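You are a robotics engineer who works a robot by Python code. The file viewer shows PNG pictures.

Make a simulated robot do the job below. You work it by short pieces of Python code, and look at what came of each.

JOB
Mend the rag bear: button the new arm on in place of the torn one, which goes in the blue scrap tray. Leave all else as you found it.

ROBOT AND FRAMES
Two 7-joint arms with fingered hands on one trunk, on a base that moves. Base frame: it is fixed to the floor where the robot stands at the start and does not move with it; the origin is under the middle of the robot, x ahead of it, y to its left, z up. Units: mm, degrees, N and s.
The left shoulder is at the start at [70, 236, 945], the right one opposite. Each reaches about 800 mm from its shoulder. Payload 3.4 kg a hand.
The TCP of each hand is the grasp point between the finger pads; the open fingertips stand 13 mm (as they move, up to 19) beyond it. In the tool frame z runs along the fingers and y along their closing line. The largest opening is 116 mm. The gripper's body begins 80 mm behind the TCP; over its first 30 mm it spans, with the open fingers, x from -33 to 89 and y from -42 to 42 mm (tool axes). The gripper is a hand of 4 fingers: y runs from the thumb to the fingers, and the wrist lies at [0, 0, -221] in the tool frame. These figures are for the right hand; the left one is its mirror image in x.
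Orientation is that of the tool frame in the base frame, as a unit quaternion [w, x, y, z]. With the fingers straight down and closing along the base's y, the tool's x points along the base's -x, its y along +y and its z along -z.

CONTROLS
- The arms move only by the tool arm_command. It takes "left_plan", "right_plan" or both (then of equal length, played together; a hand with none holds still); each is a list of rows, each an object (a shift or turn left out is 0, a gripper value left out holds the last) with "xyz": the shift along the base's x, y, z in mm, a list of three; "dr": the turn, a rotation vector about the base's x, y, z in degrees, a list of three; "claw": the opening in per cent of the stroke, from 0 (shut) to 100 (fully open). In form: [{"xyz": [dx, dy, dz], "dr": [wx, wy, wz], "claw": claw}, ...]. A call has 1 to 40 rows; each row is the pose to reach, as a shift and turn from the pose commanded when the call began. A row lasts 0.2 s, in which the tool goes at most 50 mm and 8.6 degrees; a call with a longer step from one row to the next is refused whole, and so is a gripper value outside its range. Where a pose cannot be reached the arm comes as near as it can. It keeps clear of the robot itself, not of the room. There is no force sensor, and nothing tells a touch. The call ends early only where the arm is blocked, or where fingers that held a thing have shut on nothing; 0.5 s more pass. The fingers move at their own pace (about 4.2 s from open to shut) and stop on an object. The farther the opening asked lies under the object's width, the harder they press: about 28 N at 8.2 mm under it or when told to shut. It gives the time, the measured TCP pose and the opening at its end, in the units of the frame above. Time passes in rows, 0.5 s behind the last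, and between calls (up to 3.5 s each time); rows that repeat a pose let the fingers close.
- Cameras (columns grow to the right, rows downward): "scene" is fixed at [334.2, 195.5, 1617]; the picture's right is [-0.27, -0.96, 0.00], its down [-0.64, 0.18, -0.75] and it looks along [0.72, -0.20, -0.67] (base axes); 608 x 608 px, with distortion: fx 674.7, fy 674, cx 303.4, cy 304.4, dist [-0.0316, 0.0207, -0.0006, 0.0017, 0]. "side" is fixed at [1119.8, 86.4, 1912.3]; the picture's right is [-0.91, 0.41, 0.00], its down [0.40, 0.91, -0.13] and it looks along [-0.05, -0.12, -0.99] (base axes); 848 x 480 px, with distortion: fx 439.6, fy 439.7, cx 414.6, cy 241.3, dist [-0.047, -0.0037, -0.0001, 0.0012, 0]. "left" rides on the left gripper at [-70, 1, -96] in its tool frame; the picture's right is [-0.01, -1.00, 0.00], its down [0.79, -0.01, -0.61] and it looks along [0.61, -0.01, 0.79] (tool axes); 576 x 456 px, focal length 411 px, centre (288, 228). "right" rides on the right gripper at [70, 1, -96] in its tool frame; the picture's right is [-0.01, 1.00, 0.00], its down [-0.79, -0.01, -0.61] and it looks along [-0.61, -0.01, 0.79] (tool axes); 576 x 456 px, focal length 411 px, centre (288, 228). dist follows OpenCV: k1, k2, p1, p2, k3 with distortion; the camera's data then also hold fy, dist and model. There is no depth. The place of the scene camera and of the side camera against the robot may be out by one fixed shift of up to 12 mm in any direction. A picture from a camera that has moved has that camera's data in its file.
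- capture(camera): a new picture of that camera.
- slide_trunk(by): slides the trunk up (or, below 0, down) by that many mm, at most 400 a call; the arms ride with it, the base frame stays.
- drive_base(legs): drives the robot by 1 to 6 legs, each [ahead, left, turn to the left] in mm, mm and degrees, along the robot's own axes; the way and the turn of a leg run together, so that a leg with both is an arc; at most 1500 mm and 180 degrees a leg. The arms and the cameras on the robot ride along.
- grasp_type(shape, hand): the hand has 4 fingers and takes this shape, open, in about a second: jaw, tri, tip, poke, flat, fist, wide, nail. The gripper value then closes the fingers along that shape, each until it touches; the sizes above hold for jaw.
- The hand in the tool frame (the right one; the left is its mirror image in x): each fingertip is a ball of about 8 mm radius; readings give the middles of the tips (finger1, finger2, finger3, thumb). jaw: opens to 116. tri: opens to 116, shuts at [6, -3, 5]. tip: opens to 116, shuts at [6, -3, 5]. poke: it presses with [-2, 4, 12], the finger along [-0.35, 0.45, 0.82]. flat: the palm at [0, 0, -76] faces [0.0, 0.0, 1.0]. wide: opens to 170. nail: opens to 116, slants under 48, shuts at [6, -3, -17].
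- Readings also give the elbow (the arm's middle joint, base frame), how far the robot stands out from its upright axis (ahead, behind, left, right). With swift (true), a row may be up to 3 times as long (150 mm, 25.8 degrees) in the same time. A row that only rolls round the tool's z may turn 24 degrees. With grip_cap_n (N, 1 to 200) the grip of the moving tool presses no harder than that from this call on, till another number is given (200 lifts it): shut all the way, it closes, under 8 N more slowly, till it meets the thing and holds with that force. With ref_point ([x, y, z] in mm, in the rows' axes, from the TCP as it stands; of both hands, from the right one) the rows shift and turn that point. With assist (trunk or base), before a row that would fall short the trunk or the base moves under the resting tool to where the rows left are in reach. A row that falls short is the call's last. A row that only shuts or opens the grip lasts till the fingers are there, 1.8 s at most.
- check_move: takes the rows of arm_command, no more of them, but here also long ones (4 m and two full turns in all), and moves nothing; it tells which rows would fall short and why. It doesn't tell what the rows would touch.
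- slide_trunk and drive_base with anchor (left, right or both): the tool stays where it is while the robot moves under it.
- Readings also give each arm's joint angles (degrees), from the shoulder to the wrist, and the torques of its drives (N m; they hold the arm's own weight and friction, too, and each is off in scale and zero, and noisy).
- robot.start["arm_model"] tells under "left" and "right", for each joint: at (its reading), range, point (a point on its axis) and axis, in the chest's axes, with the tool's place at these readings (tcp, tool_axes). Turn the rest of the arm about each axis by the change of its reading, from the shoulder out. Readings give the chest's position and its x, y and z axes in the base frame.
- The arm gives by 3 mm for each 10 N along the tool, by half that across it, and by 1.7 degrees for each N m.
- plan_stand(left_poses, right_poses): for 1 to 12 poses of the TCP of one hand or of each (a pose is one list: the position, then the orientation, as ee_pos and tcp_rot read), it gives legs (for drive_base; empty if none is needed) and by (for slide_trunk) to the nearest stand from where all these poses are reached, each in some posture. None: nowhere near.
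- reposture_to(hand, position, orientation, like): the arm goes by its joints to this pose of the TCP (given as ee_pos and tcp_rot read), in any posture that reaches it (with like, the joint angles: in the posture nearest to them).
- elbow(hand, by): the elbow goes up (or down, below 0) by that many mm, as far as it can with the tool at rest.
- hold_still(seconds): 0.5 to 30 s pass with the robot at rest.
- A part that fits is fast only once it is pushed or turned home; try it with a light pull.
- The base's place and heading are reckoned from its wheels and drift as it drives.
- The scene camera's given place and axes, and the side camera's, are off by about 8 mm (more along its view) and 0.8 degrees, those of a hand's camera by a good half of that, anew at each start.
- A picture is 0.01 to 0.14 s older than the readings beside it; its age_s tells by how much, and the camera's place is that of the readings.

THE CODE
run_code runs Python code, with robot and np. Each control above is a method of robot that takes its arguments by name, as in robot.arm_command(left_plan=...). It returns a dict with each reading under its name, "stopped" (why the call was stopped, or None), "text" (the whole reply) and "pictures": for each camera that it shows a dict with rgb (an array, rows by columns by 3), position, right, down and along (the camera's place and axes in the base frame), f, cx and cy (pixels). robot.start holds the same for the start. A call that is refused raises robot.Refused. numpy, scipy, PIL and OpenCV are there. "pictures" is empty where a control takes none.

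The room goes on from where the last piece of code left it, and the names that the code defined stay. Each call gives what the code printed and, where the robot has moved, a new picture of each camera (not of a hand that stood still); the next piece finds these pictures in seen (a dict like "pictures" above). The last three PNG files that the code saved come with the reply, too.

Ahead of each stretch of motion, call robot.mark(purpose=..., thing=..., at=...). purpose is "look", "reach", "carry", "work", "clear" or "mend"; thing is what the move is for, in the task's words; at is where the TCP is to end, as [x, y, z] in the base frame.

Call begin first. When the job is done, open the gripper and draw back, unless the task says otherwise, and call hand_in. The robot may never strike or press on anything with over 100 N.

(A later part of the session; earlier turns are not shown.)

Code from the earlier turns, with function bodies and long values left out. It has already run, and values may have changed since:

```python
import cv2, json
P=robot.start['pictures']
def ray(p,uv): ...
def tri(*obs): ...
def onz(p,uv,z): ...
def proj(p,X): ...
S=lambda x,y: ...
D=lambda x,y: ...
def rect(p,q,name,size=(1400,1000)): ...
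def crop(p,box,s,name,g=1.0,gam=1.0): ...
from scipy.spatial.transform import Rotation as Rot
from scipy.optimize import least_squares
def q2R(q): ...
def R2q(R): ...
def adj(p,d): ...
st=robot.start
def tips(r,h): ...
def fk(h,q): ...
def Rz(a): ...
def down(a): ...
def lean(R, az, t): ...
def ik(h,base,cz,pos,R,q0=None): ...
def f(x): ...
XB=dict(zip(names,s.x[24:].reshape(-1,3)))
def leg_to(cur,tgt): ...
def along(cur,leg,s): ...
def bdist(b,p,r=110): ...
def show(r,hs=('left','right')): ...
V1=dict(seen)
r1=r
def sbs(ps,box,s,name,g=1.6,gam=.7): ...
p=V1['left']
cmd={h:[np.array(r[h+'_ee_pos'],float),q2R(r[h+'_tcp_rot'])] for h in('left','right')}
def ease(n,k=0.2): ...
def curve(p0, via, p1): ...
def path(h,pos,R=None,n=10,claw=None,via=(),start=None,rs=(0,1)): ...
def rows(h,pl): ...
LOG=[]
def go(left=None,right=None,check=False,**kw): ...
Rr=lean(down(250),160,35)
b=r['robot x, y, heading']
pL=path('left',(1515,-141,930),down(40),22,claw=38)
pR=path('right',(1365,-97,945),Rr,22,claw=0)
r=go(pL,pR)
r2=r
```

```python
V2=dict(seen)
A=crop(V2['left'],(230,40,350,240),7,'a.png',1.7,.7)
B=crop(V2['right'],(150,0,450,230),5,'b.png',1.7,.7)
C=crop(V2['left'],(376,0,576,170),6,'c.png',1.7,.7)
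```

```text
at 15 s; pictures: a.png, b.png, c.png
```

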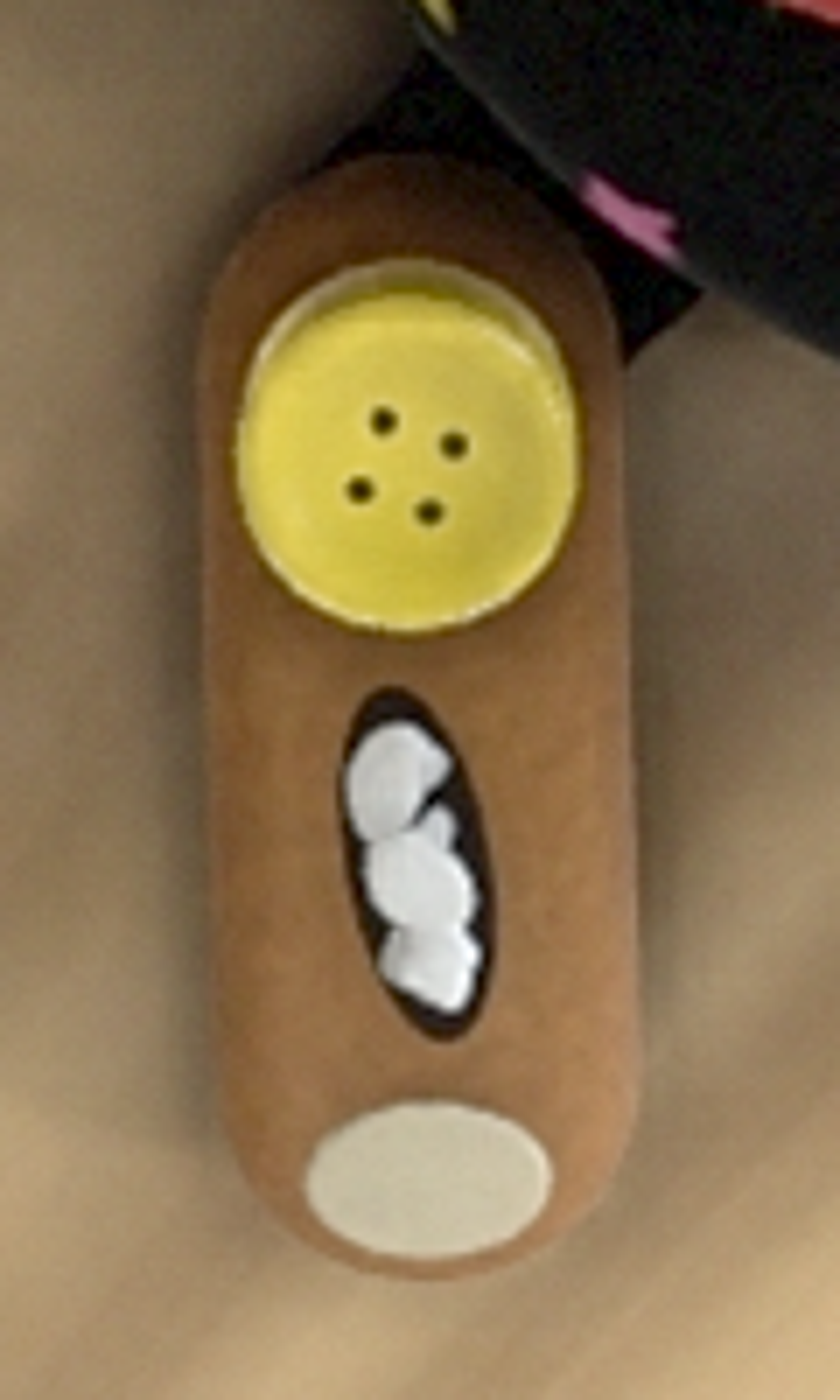

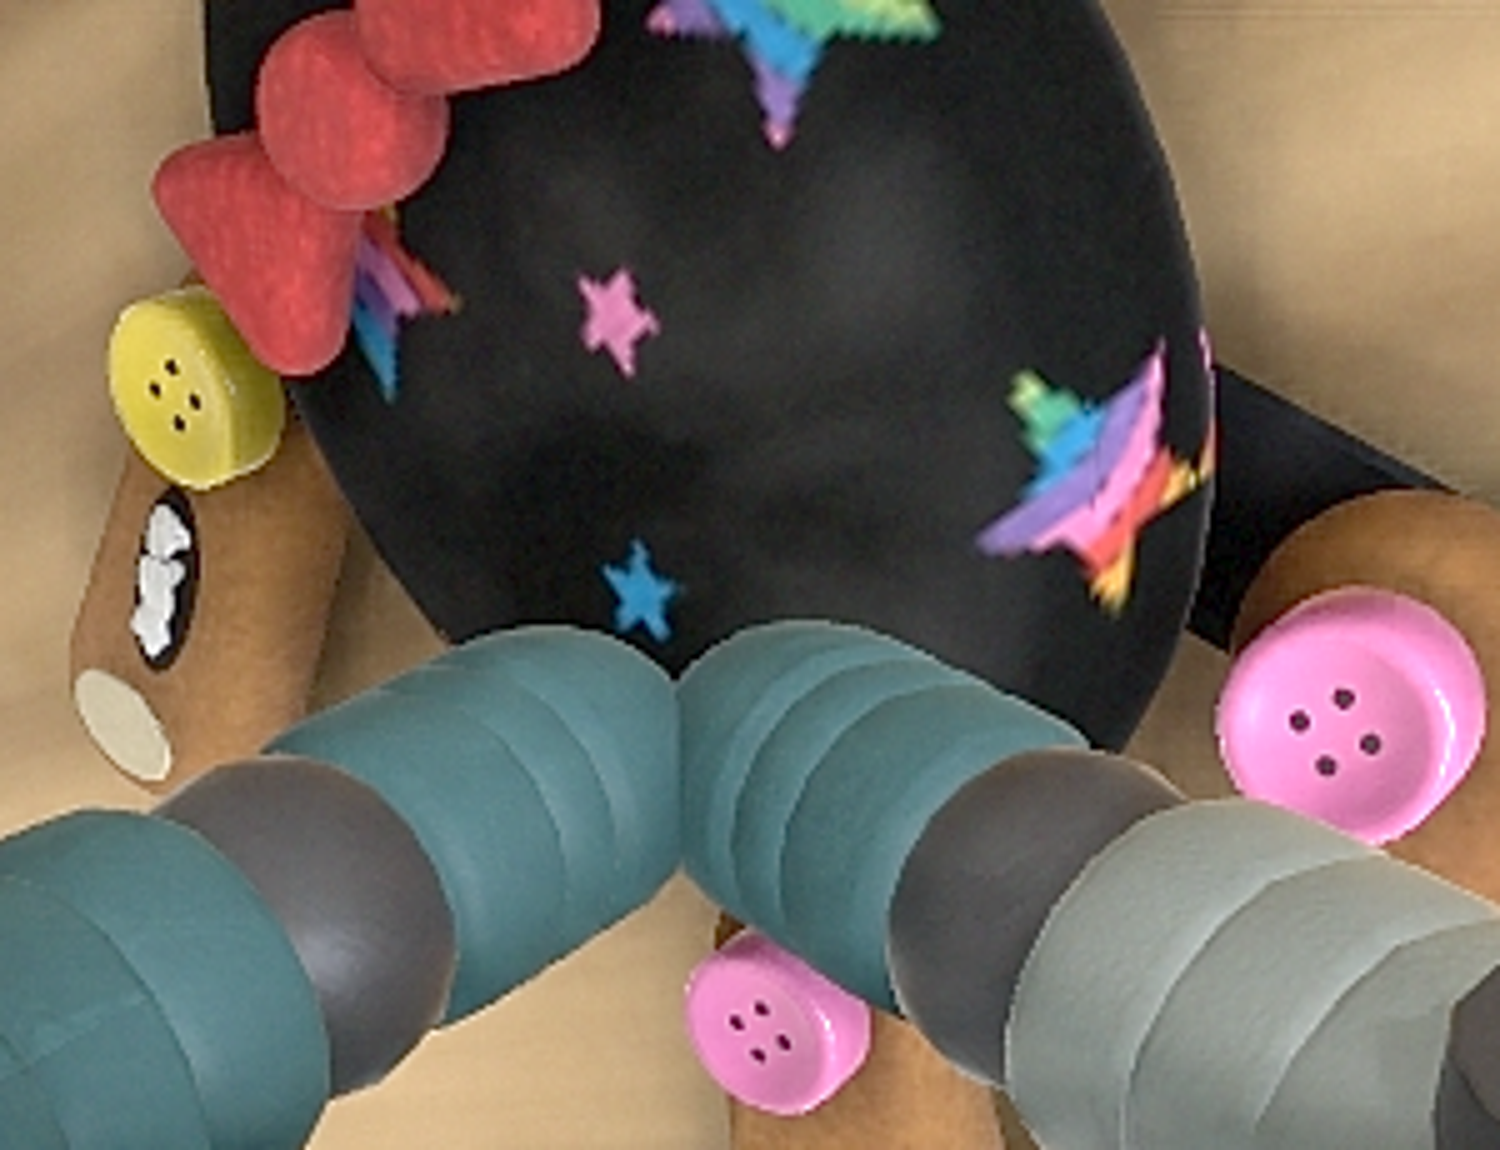

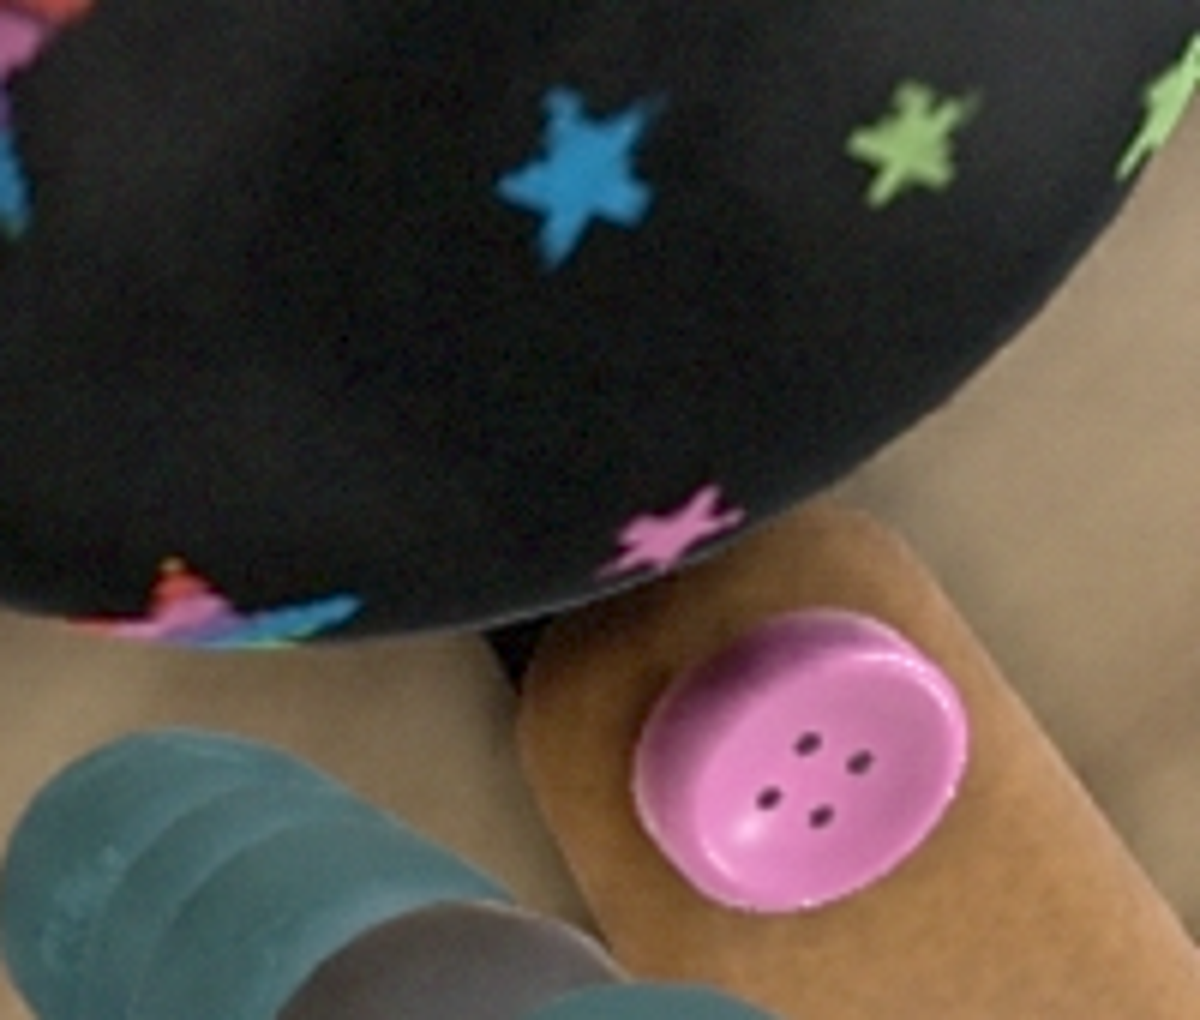

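```python
D=crop(V2['left'],(130,105,460,300),5,'a.png',1.9,.7)
E=crop(V1['left'],(100,0,430,190),5,'b.png',1.7,.7)
F=crop(V2['right'],(0,20,130,220),6,'c.png',1.9,.7)
```

```text
at 15 s; pictures: a.png, b.png, c.png
```

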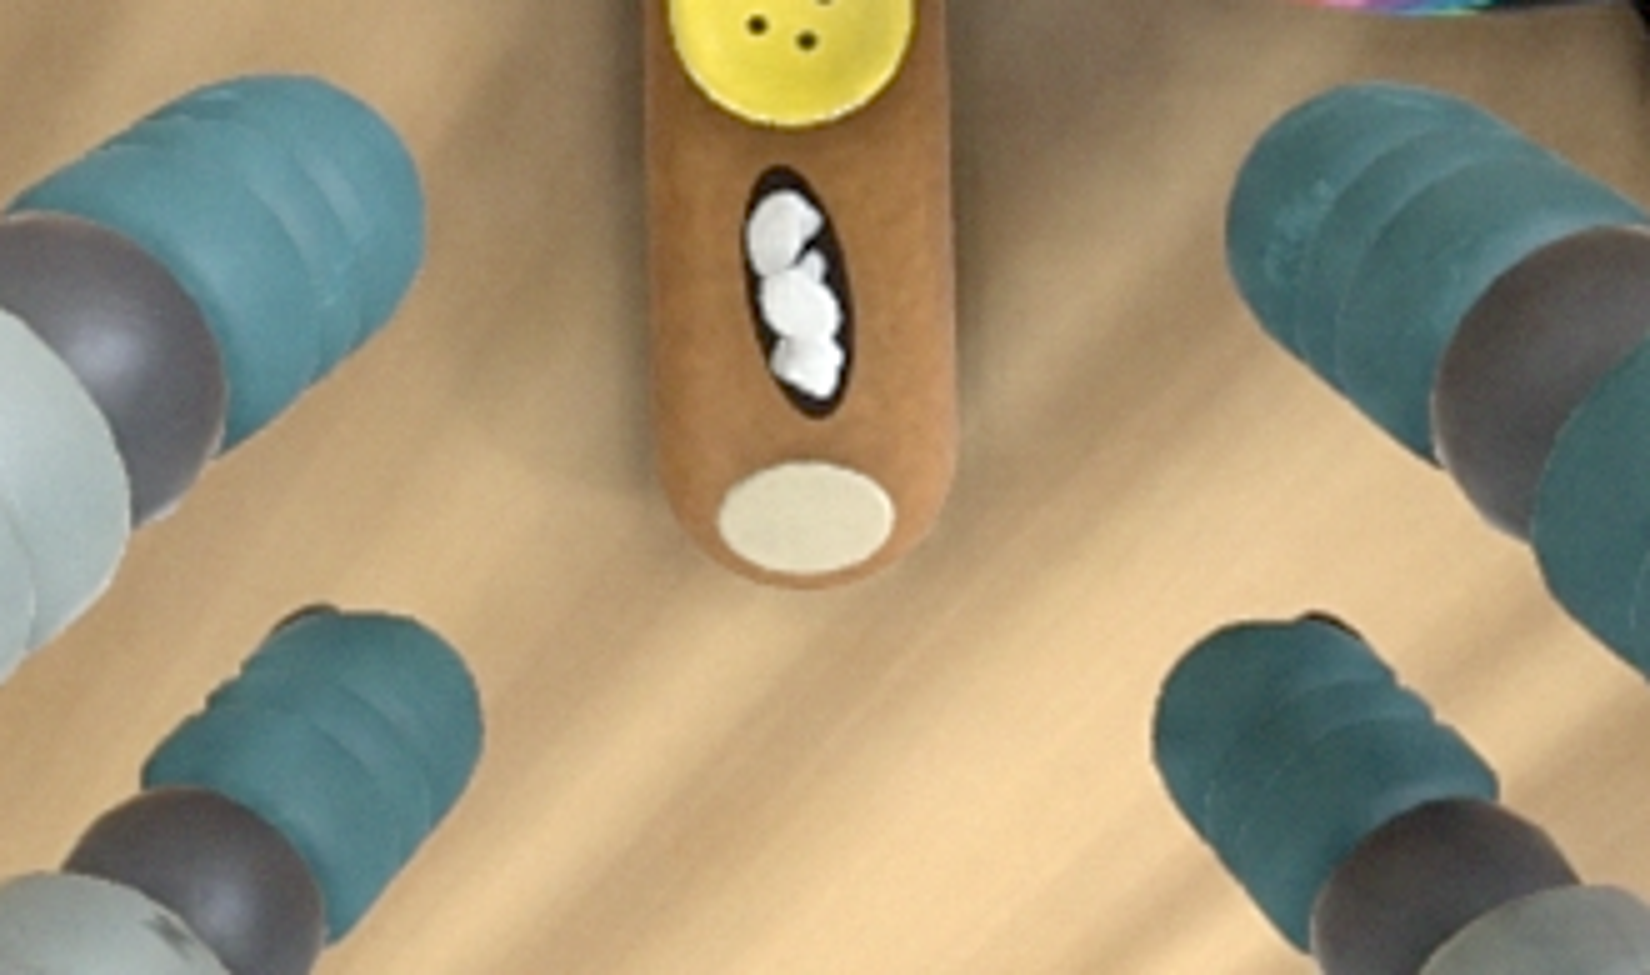

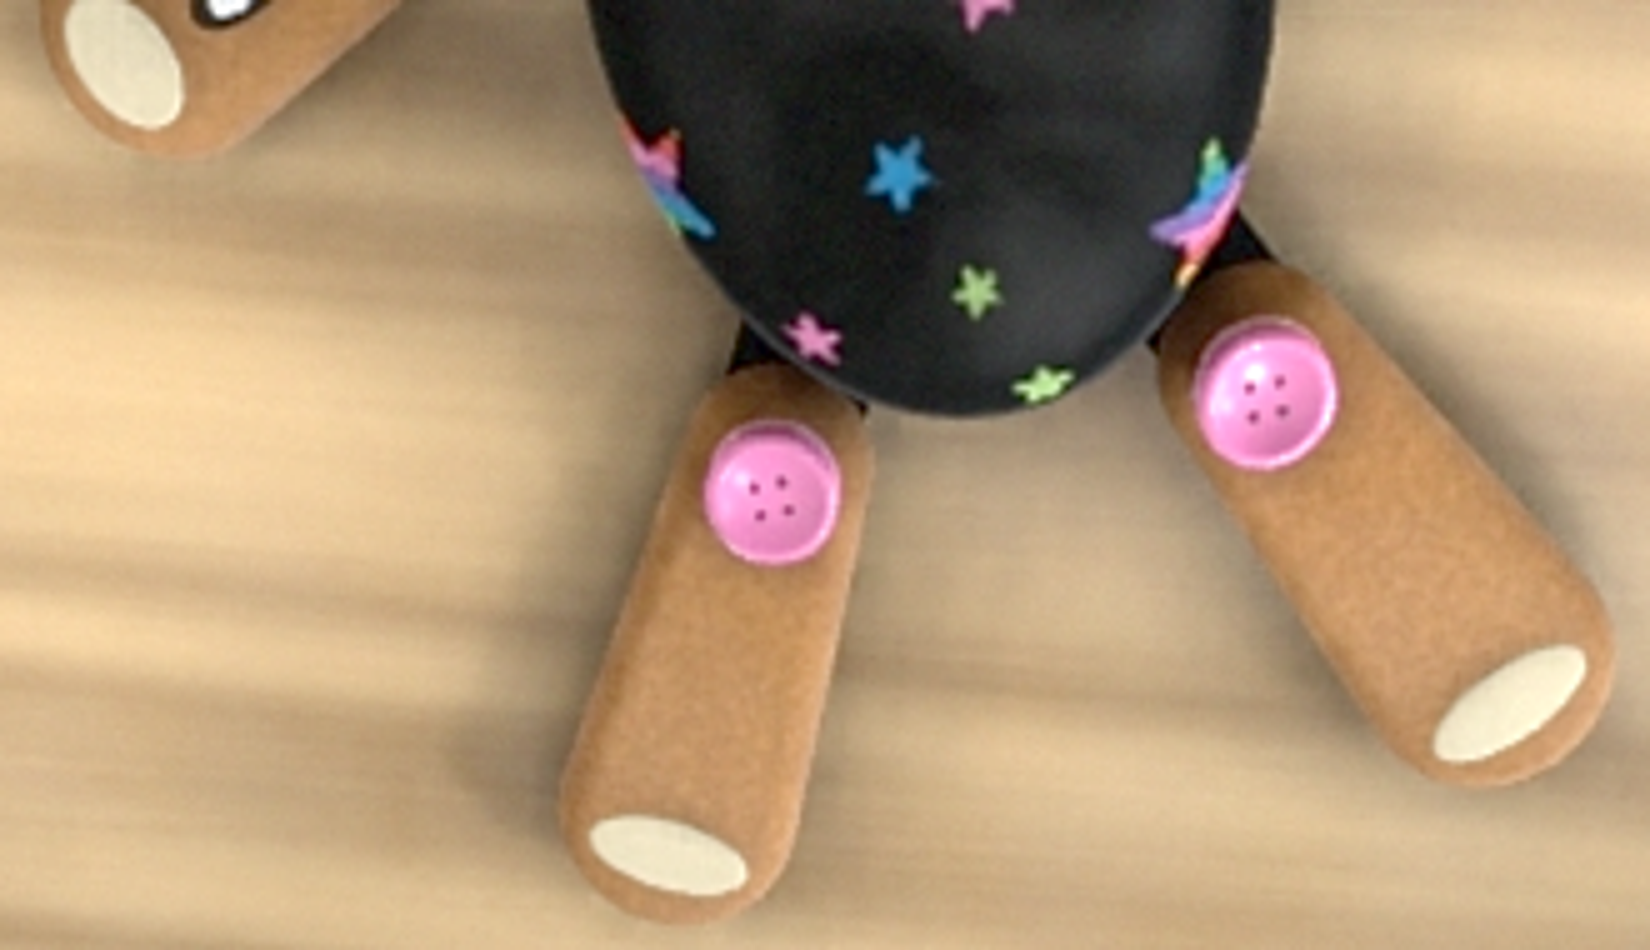

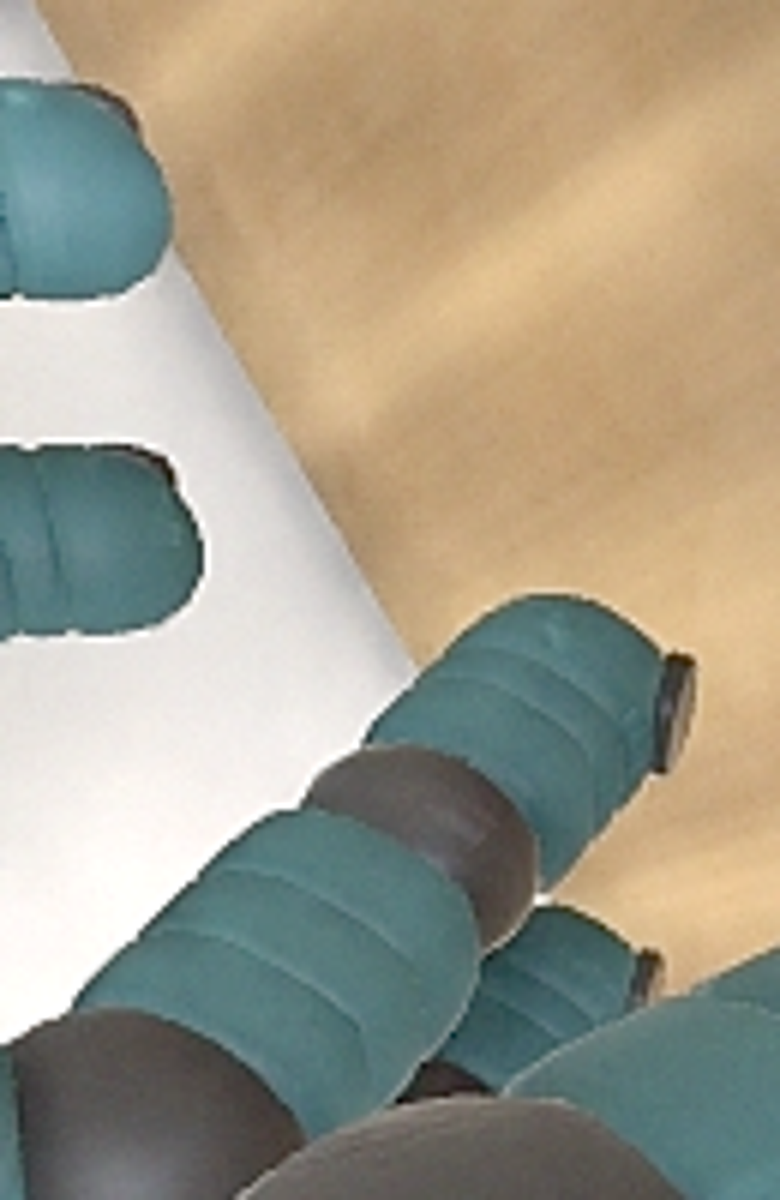

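```python
def camR(p): 
    M=np.stack([p['right'],p['down'],p['along']],1);u,_,v=np.linalg.svd(M);return u@v
MT={}
for h in('left','right'):
    ts=[];Rs=[]
    for rr,p in((st,P[h]),(r1,V1[h]),(r2,V2[h])):
        R=q2R(rr[h+'_tcp_rot']);ts.append(R.T@(p['position']-np.array(rr[h+'_ee_pos'])));Rs.append(R.T@camR(p))
        print(h,np.round(ts[-1],2).tolist(),np.round(np.degrees(Rot.from_matrix(Rs[-1]).as_rotvec()),2).tolist())
    MT[h]=(np.mean(ts,0),Rot.from_matrix(Rs).mean().as_matrix())
def toolpose(h,p):
    R=camR(p)@MT[h][1].T;return p['position']-R@MT[h][0],R
def mk(pos,R,p=None):
    q=dict(position=pos,right=R[:,0],down=R[:,1],along=R[:,2],f=411.,cx=287.5,cy=227.5)
    if p is not None:q['rgb']=p['rgb']
    return q
rv=lambda d:Rot.from_rotvec(np.radians(d)).as_matrix()
def tcam(h,d): return mk(MT[h][0]+d[:3],rv(d[3:])@MT[h][1])
def hcam(h,p,d,e=np.zeros(6)):
    t,R=toolpose(h,p);t=t+e[:3];R=rv(e[3:])@R
    return mk(t+R@(MT[h][0]+d[:3]),R@rv(d[3:])@MT[h][1],p)
def pj(p,X):
    c=(np.array(X)-p['position'])@np.stack([p['right'],p['down'],p['along']],1);return c[...,:2]/c[...,2:]*p['f']+[p['cx'],p['cy']]
def rays(p,uv):
    uv=np.atleast_2d(uv);v=np.c_[(uv-[p['cx'],p['cy']])/p['f'],np.ones(len(uv))]@np.stack([p['right'],p['down'],p['along']],0);return v/np.linalg.norm(v,axis=1,keepdims=True)
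m4=lambda T,*a:tuple(np.mean([T(*x) for x in a],0))
views={'L1':('left',V1['left']),'L2':('left',V2['left']),'R2':('right',V2['right'])}
ob={'btn':{'L2':m4(A,(383,421),(453,444),(360,490),(429,512)),'R2':m4(B,(171,367),(155,389),(195,401),(179,423))},
'pinkFar':{'L1':m4(E,(753,488),(782,482),(760,516),(789,510)),'L2':m4(C,(808,744),(860,762),(769,798),(821,816)),'R2':m4(B,(762,1009),(736,1021),(783,1042),(758,1055))},
'pinkNear':{'L1':m4(E,(1249,387),(1279,381),(1253,417),(1282,411)),'R2':m4(B,(1343,698),(1299,721),(1370,744),(1326,766))},
'paw':{'L1':E(125,60),'L2':A(429,1179),'R2':B(123,724)},
'blue':{'L1':E(899,174),'L2':C(582,169),'R2':B(640,594)},
'green':{'L1':E(976,290),'L2':C(913,142)},'pinkS':{'L1':E(813,338),'L2':C(672,533)}}
sil=[('left',(-19,29.7,5),[D(*x) for x in[(300,73),(350,88),(395,130),(420,185),(424,230),(410,285)]]),
('left',(-19,-29.7,5),[D(*x) for x in[(1360,81),(1300,99),(1255,143),(1230,195),(1227,245),(1242,300)]]),
('left',(19,29.7,5),[D(*x) for x in[(400,611),(440,631),(470,670),(484,725),(474,775)]]),
('left',(19,-29.7,5),[D(*x) for x in[(1240,620),(1197,639),(1166,678),(1152,732),(1162,782)]])]
def BA(views,ob,sil,verbose=True):
    vn=list(views);on=list(ob);z6=np.zeros(6)
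    X0=np.array([tri(*[(hcam(*views[v],z6),uv) for v,uv in ob[k].items()])[0] for k in on])
    def un(x):
        d={'left':x[:6],'right':x[6:12]};e=dict(zip(vn,x[13:13+6*len(vn)].reshape(-1,6)));X=dict(zip(on,x[13+6*len(vn):].reshape(-1,3)));return d,x[12]+8,e,X
    def f(x):
        d,rad,e,X=un(x);c={v:hcam(*views[v],d[views[v][0]],e[v]) for v in vn}
        r=[np.r_[d[h][:3]/3,d[h][3:]/.35] for h in d]+[np.r_[e[v][:3]/.4,e[v][3:]/.12] for v in vn]+[[(rad-8)/.3]]
        for k in on:
            for v,uv in ob[k].items(): r.append((pj(c[v],X[k])-uv)/.35)
        for h,ctr,uv in sil:
            t=tcam(h,d[h]);r.append((np.linalg.norm(np.cross(rays(t,uv),np.array(ctr)-t['position']),axis=1)-rad)/.3)
        return np.concatenate(r)
    s=least_squares(f,np.r_[np.zeros(13+6*len(vn)),X0.ravel()]);d,rad,e,X=un(s.x)
    sd=un(np.sqrt(np.diag(np.linalg.inv(s.jac.T@s.jac))))
    if verbose:
        print('cost',s.cost,'rad',rad)
        for h in d: print(h,np.round(d[h],2).tolist(),np.round(sd[0][h],2).tolist())
        for v in vn: print(v,np.round(e[v],2).tolist())
        for k,x0 in zip(on,X0): print(k,X[k],sd[3][k],'raw',x0)
    return d,{v:hcam(*views[v],d[views[v][0]],e[v]) for v in vn},X
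HD,CV,X=BA(views,ob,sil)
```

```text
left [-68.69, 1.0, -95.16] [-29.3, 29.47, -86.96]
left [-69.53, 0.35, -95.6] [-29.24, 29.41, -86.95]
left [-69.07, 1.3, -96.12] [-29.15, 29.39, -86.94]
right [71.09, 0.1, -95.66] [-29.18, -29.39, 87.02]
right [69.04, 0.9, -96.11] [-29.11, -29.36, 86.96]
right [70.05, 0.76, -97.01] [-29.18, -29.39, 86.87]
cost 10.52524153321012 rad 7.437556297860877
left [-2.25, 1.35, -3.27, -0.1, 0.39, 0.07] [0.41, 0.46, 0.6, 0.17, 0.16, 0.15]
right [0.04, 1.36, 1.28, -0.07, 0.21, 0.13] [1.16, 1.77, 1.67, 0.28, 0.26, 0.27]
L1 [-0.08, -0.06, -0.01, -0.01, 0.01, 0.06]
L2 [0.08, 0.06, 0.05, 0.01, 0.01, -0.04]
R2 [-0.01, 0.0, -0.03, -0.01, 0.01, -0.03]
btn [1519.1 -137.7  834.3] [0.9 0.6 1.9] raw [1516.3 -137.4  839.2]
pinkFar [1454.2  -43.7  834.4] [0.7 1.1 1.8] raw [1452.9  -45.7  837.5]
pinkNear [1371.   -77.5  834.3] [0.7 1.1 2.3] raw [1370.6  -78.9  838.2]
paw [1566.7  -94.5  829.6] [1.2 0.9 1.9] raw [1561.7  -96.   835. ]
blue [1440.8 -104.7  846.7] [0.6 0.8 1.7] raw [1440.1 -105.4  849.7]
green [1425.4  -89.8  847.9] [0.6 1.  2. ] raw [1424.8  -90.9  849. ]
pinkS [1450.6  -75.5  841.9] [0.6 1.1 2.1] raw [1449.6  -77.7  844.7]
at 15 s; pictures: none, as the robot has not moved
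```

```python
MT['left']=(np.array([-69.7,.9,-96]),MT['left'][1]);MT['right']=(np.array([69.7,.9,-96]),MT['right'][1])
HD,CV,X=BA(views,ob,sil)
def mind(p,uv,sdf,c,half=70):
    v=rays(p,np.array(uv));t0=(np.array(c)-p['position'])@v.T
    T=t0[:,None]+np.linspace(-half,half,int(half*8))[None];return sdf(p['position']+T[...,None]*v[:,None]).min(1)
def cyl(c,r_,z0,z1,rho):
    def s(Pn):
        a=np.hypot(Pn[...,0]-c[0],Pn[...,1]-c[1])-(r_-rho);b=np.abs(Pn[...,2]-c[2]-(z0+z1)/2)-((z1-z0)/2-rho)
        return np.hypot(np.maximum(a,0),np.maximum(b,0))+np.minimum(np.maximum(a,b),0)-rho
    return s
bs=[('L2','btn',[A(*x) for x in[(410,258),(300,300),(238,450),(290,585),(405,632),(530,585),(579,450),(520,305)]]),
('L2','pinkFar',[C(*x) for x in[(825,609),(720,648),(660,712),(634,790),(680,875),(775,911),(890,865),(950,795),(967,735),(925,658)]]),
('R2','btn',[B(*x) for x in[(150,298),(109,360),(130,440),(200,489),(250,471),(284,410)]]),
('R2','pinkNear',[B(*x) for x in[(1370,587),(1275,622),(1217,720),(1250,803),(1400,830),(1465,770),(1487,700),(1450,620)]]),
('R2','pinkFar',[B(*x) for x in[(720,946),(686,1005),(715,1082),(790,1114),(845,1082),(869,1030)]])]
s=least_squares(lambda x:np.concatenate([mind(CV[v],uv,cyl(X[k],*x),X[k],30) for v,k,uv in bs]),[12,-8,2,1.5]);BT=s.x;print('button r,z0,z1,rho',np.round(s.x,2).tolist(),np.round(s.fun,1))
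def ell(x):
    def s(Pn):
        l=(Pn-x[:3])@Rz(x[6]);k0=np.linalg.norm(l/x[3:6],axis=-1);k1=np.linalg.norm(l/x[3:6]**2,axis=-1);return k0*(k0-1)/k1
    return s
es=[('L1',[E(*x) for x in[(592,10),(620,130),(700,275),(830,385),(960,417),(1100,375),(1225,230),(1274,30)]]),
('L2',[A(450,80),A(600,232),A(820,350),C(300,648),C(560,610),C(850,470),C(1100,230)]),
('R2',[B(*x) for x in[(205,40),(310,440),(420,610),(1140,710),(1208,520),(1195,270),(1110,20)]])]
s=least_squares(lambda x:np.concatenate([mind(CV[v],uv,ell(x),x[:3]) for v,uv in es]+[ell(x)(np.array([X['blue'],X['green'],X['pinkS']]))*2,[(x[6]-22.1)]]),[1438,-130,822,56,68,28,22]);BE=s.x;print('belly',s.x,np.round(s.fun,1))
def limb(c,ang,x):
    # x: L,r0,r1,ztop0,ztop1,zbot,rho
    def s(Pn):
        l=(Pn-[c[0],c[1],0])@Rz(ang);t=np.clip(l[...,0]/x[0],0,1);rr=x[1]+(x[2]-x[1])*t;zt=x[3]+(x[4]-x[3])*t
        a=np.hypot(l[...,0]-t*x[0],l[...,1])-(rr-x[6]);b=np.abs(l[...,2]-(zt+x[5])/2)-((zt-x[5])/2-x[6])
        return np.hypot(np.maximum(a,0),np.maximum(b,0))+np.minimum(np.maximum(a,b),0)-x[6]
    return s
angT=np.degrees(np.arctan2(*(X['paw']-X['btn'])[1::-1]));print('ang',angT,np.linalg.norm((X['paw']-X['btn'])[:2]))
ls=[('L2',[A(*x) for x in[(410,152),(270,205),(196,370),(203,700),(219,1080),(280,1225),(430,1281),(580,1220),(641,1060),(631,700),(625,370),(550,210)]]),
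('R2',[B(*x) for x in[(125,462),(95,555),(70,660),(85,740),(305,700),(330,600),(347,530)]]),
('L1',[E(*x) for x in[(42,15),(75,105),(175,160),(250,135),(330,65),(390,8)]])]
zb=X['btn'][2]+BT[1]
s=least_squares(lambda x:np.concatenate([mind(CV[v],uv,limb(X['btn'],angT,x),X['paw'],90) for v,uv in ls]+[[(x[4]-X['paw'][2]+.5),(x[3]-zb+.5)*.3]]),[64,15,18,826,829,805,7]);LM=s.x;print('limb',s.x,np.round(s.fun,1))
for z in(795,800,805,810):
    print(z,'edge',onz(CV['L1'],(80,202),z),onz(CV['L1'],(300,217.5),z),onz(CV['L1'],(470,229.5),z),'L2',onz(CV['L2'],(337,420),z),onz(CV['L2'],(430,363),z),'R2',onz(CV['R2'],(240,328),z),onz(CV['R2'],(340,342),z))
```

```text
cost 10.220580957762925 rad 7.418332002850293
left [-1.61, 1.22, -3.11, -0.15, 0.33, 0.08] [0.41, 0.46, 0.6, 0.17, 0.16, 0.15]
right [-0.33, 1.52, 1.57, -0.08, 0.22, 0.11] [1.16, 1.77, 1.67, 0.28, 0.26, 0.27]
L1 [-0.03, -0.07, -0.01, -0.01, -0.0, 0.05]
L2 [0.04, 0.06, 0.05, 0.01, 0.01, -0.03]
R2 [-0.0, 0.01, -0.04, -0.01, 0.01, -0.03]
btn [1519.6 -137.4  833.7] [0.9 0.6 1.9] raw [1516.3 -137.4  839.2]
pinkFar [1454.5  -43.3  833.8] [0.7 1.1 1.8] raw [1452.9  -45.7  837.5]
pinkNear [1371.2  -77.1  833.6] [0.7 1.1 2.3] raw [1370.6  -78.9  838.2]
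paw [1567.2  -94.1  828.9] [1.2 0.9 2. ] raw [1561.7  -96.   835. ]
blue [1441.1 -104.3  846.2] [0.6 0.8 1.7] raw [1440.1 -105.4  849.7]
green [1425.7  -89.4  847.3] [0.6 1.  2. ] raw [1424.8  -90.9  849. ]
pinkS [1450.9  -75.1  841.3] [0.6 1.1 2.1] raw [1449.6  -77.7  844.7]
button r,z0,z1,rho [12.12, -8.27, 1.17, 1.36] [ 0.1 -0.1 -0.3  0.1  0.2  0.4  0.1 -0.1 -0.  -0.4 -0.4  0.1  0.3  0.1
 -0.2 -0.2 -0.1 -0.2 -0.1 -0.2  0.3  0.2  0.   0.2  0.1 -0.1 -0.  -0.1
 -0.4 -0.1  0.3  0.4 -0.1 -0.4  0.3  0.2  0.3  0.1]
belly [1440.6 -130.9  828.    56.3   71.6   22.2   21.8] [-1.5 -0.1  0.3 -0.2 -0.8 -1.  -0.9 -2.2  0.3  0.7 -0.6 -0.2 -0.1 -0.4
 -0.6  0.2  0.5 -0.1 -0.2  1.4  1.5  1.4 -4.6  3.5  3.4 -0.3]
ang 42.28344510084329 64.3473256331029
limb [ 60.8  15.8  18.7 824.5 828.8 804.6   9. ] [-0.4 -0.2  0.2  0.2 -0.5  0.   0.2 -0.1 -0.1  0.2  0.6 -0.3 -0.2 -0.1
 -0.4  1.4  0.3  0.1 -0.1 -0.6 -0.2 -0.2  0.4  0.4 -0.1  0.5 -0.1]
795 edge [1641.8  132.8  795. ] [1380.1  106.9  795. ] [1168.2   85.9  795. ] L2 [1770.2  150.2  795. ] [1634.5  141.2  795. ] R2 [1640.1  142.5  795. ] [1494.   121.6  795. ]
800 edge [1639.4  128.9  800. ] [1380.9  103.3  800. ] [1171.7   82.6  800. ] L2 [1763.7  143.1  800. ] [1630.8  134.3  800. ] R2 [1632.3  136.2  800. ] [1489.5  115.7  800. ]
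805 edge [1637.  125.  805.] [1381.8   99.7  805. ] [1175.1   79.3  805. ] L2 [1757.1  135.9  805. ] [1627.1  127.4  805. ] R2 [1624.5  129.9  805. ] [1484.9  109.8  805. ]
810 edge [1634.6  121.1  810. ] [1382.6   96.1  810. ] [1178.6   76.   810. ] L2 [1750.6  128.8  810. ] [1623.4  120.4  810. ] R2 [1616.7  123.6  810. ] [1480.4  104.   810. ]
at 15 s; pictures: none, as the robot has not moved
```

```python
for h in('left','right'):
    t,R=toolpose(h,V2[h]);print(h,t,r2[h+'_ee_pos'],cmd[h][0]);cmd[h][0]=(t+np.array(r2[h+'_ee_pos']))/2
Rb=lean(down(30),210,14);PIN=np.array([-19,0,5.])
Pp=np.array([X['btn'][0],X['btn'][1],831.])
H=np.array([1434,-108,855.]);LOW=np.array([0,8,4.])
pL=path('left',Pp+[0,0,26]-Rb@PIN,Rb,8,claw=31)
pR=path('right',H+[0,0,12]-Rr@LOW,Rr,8)
go(pL+[(Pp-Rb@PIN,Rb,31)],pR+[(H-[0,0,4]-Rr@LOW,Rr,None)],check=True)
```

```text
left [1514.1 -138.6  931.3] [1513.5, -138.7, 931.3] [1515. -141.  930.]
right [1365.4  -97.2  944.7] [1366.0, -97.1, 943.8] [1365.  -97.  945.]
left max step 26.0 2.4211497444736625
right max step 16.0 4.315658335145541e-15
every row is in reach
left fingertips at the last pose, as now bent (base frame): [[1535.0, -164.0, 831.0], [1567.0, -145.0, 840.0], [1537.0, -93.0, 840.0], [1505.0, -112.0, 831.0]]
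right fingertips at the last pose, as now bent (base frame): [[1427.0, -124.0, 852.0], [1441.0, -89.0, 853.0], [1452.0, -93.0, 861.0], [1437.0, -128.0, 860.0]]
at 15 s; pictures: scene, side
```

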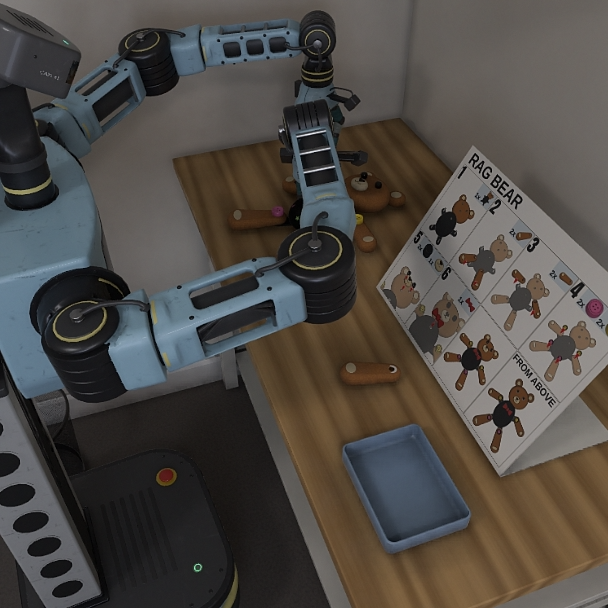

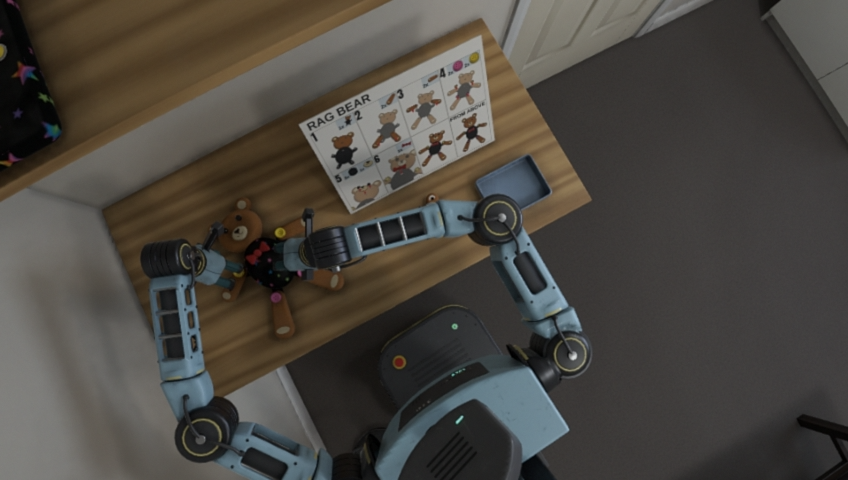

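```python
robot.mark(purpose='reach',thing='yellow button of the torn arm; other hand to steady the bear',at=(Pp-Rb@PIN).round(1).tolist())
r=go(pL,pR);r3=r;print(r['pictures'].keys())
```

```text
t 17.4 stopped None base [1140.9, 394.6, -79.9] chest [1143.0, 390.6, 1054.0]
left [1536.3, -127.5, 866.0] [-0.032, 0.959, 0.257, 0.115] w 36.1 
  q [101.4, 31.5, -106.1, 59.5, -86.1, 96.3, -134.0] 
  tau [13.95, -1.25, 3.47, -1.79, -0.14, 0.09, 0.18] 
  tips [[-18.9, 26.1, 3.6], [19.0, 26.5, 3.9], [19.3, -26.6, 4.0], [-18.0, -25.5, 4.6]]
right [1435.6, -108.4, 876.5] [0.171, -0.546, 0.782, -0.247] w 0.0 
  q [90.0, -6.0, -89.1, 62.2, -96.5, 56.1, 10.2] 
  tau [12.7, -0.02, 5.3, -0.06, -0.2, -0.47, 0.01] 
  tips [[18.9, 8.1, 3.4], [-20.0, 7.7, 4.7], [-19.1, -6.1, 3.8], [19.0, -4.7, 3.6]]
left err [ 1.8  1.3 -0.4] [-0.03, 0.32, 0.02]
right err [-2.4  1.1  1.6] [-0.11, 0.08, -0.19]
dict_keys([])
at 17 s; pictures: scene, right, left, side
```

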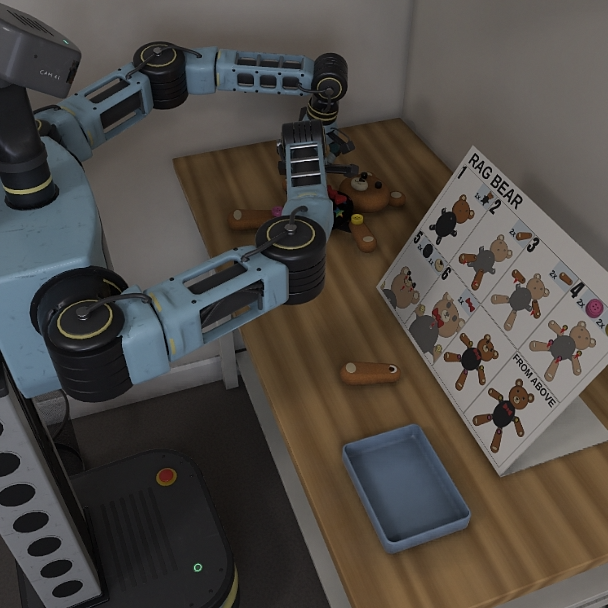

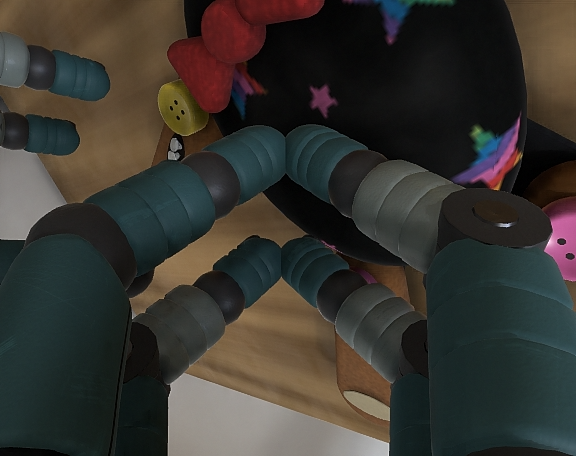

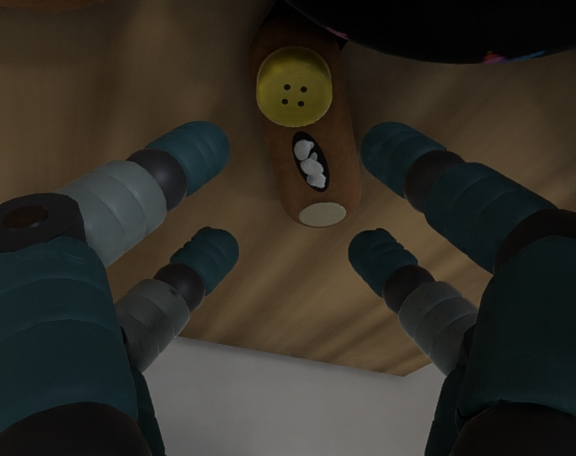

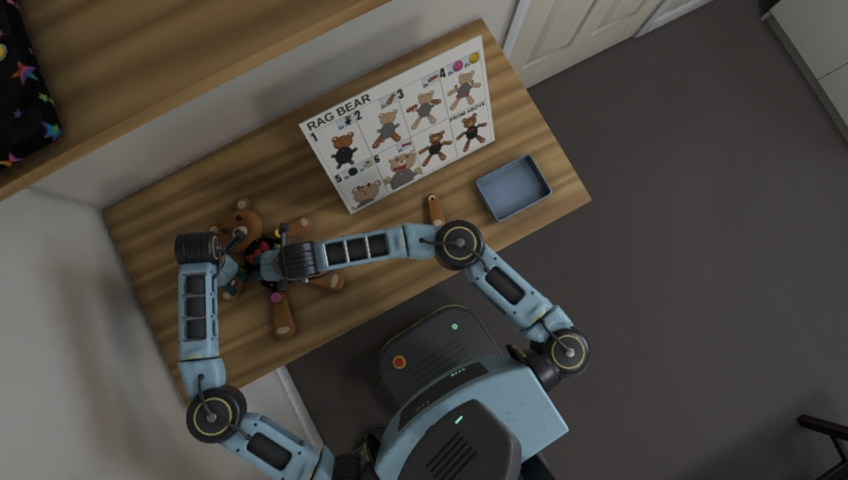

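```python
V3=dict(seen)
def dark(p,uv,w=4):
    g=np.asarray(p['rgb']).astype(float)[...,:2].sum(2);u,v=uv
    for _ in range(4):
        iu,iv=int(round(u)),int(round(v));yy,xx=np.mgrid[iv-w:iv+w+1,iu-w:iu+w+1];a=g[yy,xx]
        bg=np.median(np.r_[a[0],a[-1],a[:,0],a[:,-1]]);wt=np.clip(bg-a-0.25*(bg-a.min()),0,None);u,v=(wt*xx).sum()/wt.sum(),(wt*yy).sum()/wt.sum()
    return np.array([u,v])
def holes(p,uvs,w=5): 
    hs=np.array([dark(p,uv,w) for uv in uvs]);print(np.round(hs,2).tolist());return tuple(hs.mean(0))
def blob(p,uv,w=35,ch=2):
    a=cv2.GaussianBlur(np.asarray(p['rgb']).astype(np.float32)[...,ch],(0,0),.8);iu,iv=int(uv[0]),int(uv[1])
    x0,y0=max(0,iu-w),max(0,iv-w);sub=cv2.resize(a[y0:iv+w,x0:iu+w],None,fx=4,fy=4,interpolation=cv2.INTER_CUBIC)
    th=(a[iv-2:iv+3,iu-2:iu+3].mean()+np.percentile(sub,35))/2;n,lab=cv2.connectedComponents((sub>th).astype(np.uint8));m=lab==lab[(iv-y0)*4,(iu-x0)*4]
    yy,xx=np.nonzero(m);c=((xx.mean()+.5)/4-.5+x0,(yy.mean()+.5)/4-.5+y0);print('blob',np.round(c,2).tolist(),np.ptp(xx)/4,np.ptp(yy)/4);return c
views.update(L3=('left',V3['left']),R3=('right',V3['right']))
ob['btn']['L3']=holes(V3['left'],[(287,87),(304,89),(285,102),(302,104)])
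ob['btn']['R3']=holes(V3['right'],[(177,102),(172,109),(184,112),(179,119)],3)
ob['paw']['L3']=blob(V3['left'],(322,214))
ob['pinkC']={'R2':blob(V2['right'],(273,64),15,0),'R3':blob(V3['right'],(321,98),20,0)}
HD,CV,X=BA(views,ob,sil)
for h in('left','right'): print(h,toolpose(h,V3[h])[0],r3[h+'_ee_pos'],cmd[h][0])
D=crop(V3['left'],(130,30,460,290),5,'a.png',2.2,.7)
F=crop(V3['right'],(0,10,260,190),6,'b.png',2.0,.7)
```

```text
[[286.7, 86.79], [303.28, 88.98], [284.45, 101.14], [300.49, 103.25]]
[[175.45, 101.96], [170.92, 107.81], [182.25, 111.77], [177.72, 117.5]]
blob [322.53, 214.04] 47.0 23.75
blob [272.6, 63.12] 14.0 19.25
blob [321.68, 99.0] 25.5 31.0
cost 12.00268977201678 rad 7.451363548013059
left [-1.56, 1.34, -2.82, -0.11, 0.38, 0.05] [0.38, 0.42, 0.57, 0.16, 0.15, 0.15]
right [-0.33, 1.59, 1.34, -0.25, 0.18, 0.04] [0.94, 1.31, 1.55, 0.23, 0.23, 0.25]
L1 [-0.06, -0.03, 0.06, 0.01, -0.01, 0.07]
L2 [-0.19, 0.22, -0.13, 0.01, 0.07, -0.01]
R2 [-0.1, 0.01, -0.12, 0.0, 0.04, -0.01]
L3 [0.26, -0.2, 0.11, -0.0, -0.02, -0.04]
R3 [0.09, -0.0, 0.09, -0.01, -0.01, -0.0]
btn [1519.7 -136.8  832.2] [0.7 0.5 1.3] raw [1515.8 -137.4  838.7]
pinkFar [1454.2  -42.4  832.7] [0.6 0.9 1.4] raw [1452.9  -45.7  837.5]
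pinkNear [1370.7  -76.4  832.5] [0.6 1.  1.9] raw [1370.6  -78.9  838.2]
paw [1567.4  -93.2  827.3] [0.9 0.6 1.2] raw [1562.   -95.7  833.1]
blue [1440.8 -103.7  845.1] [0.5 0.6 1.3] raw [1440.1 -105.4  849.7]
green [1425.3  -88.7  846.3] [0.5 0.9 1.7] raw [1424.8  -90.9  849. ]
pinkS [1450.6  -74.4  840.3] [0.5 1.  1.8] raw [1449.6  -77.7  844.7]
pinkC [1432.8 -131.9  845.2] [2.2 0.6 2.5] raw [1432.3 -132.3  849.9]
left [1534.8 -127.5  865.5] [1536.3, -127.5, 866.0] [1534.5 -128.8  866.4]
right [1436.2 -106.5  875.6] [1435.6, -108.4, 876.5] [1438.  -109.5  874.9]
at 17 s; pictures: a.png, b.png
```

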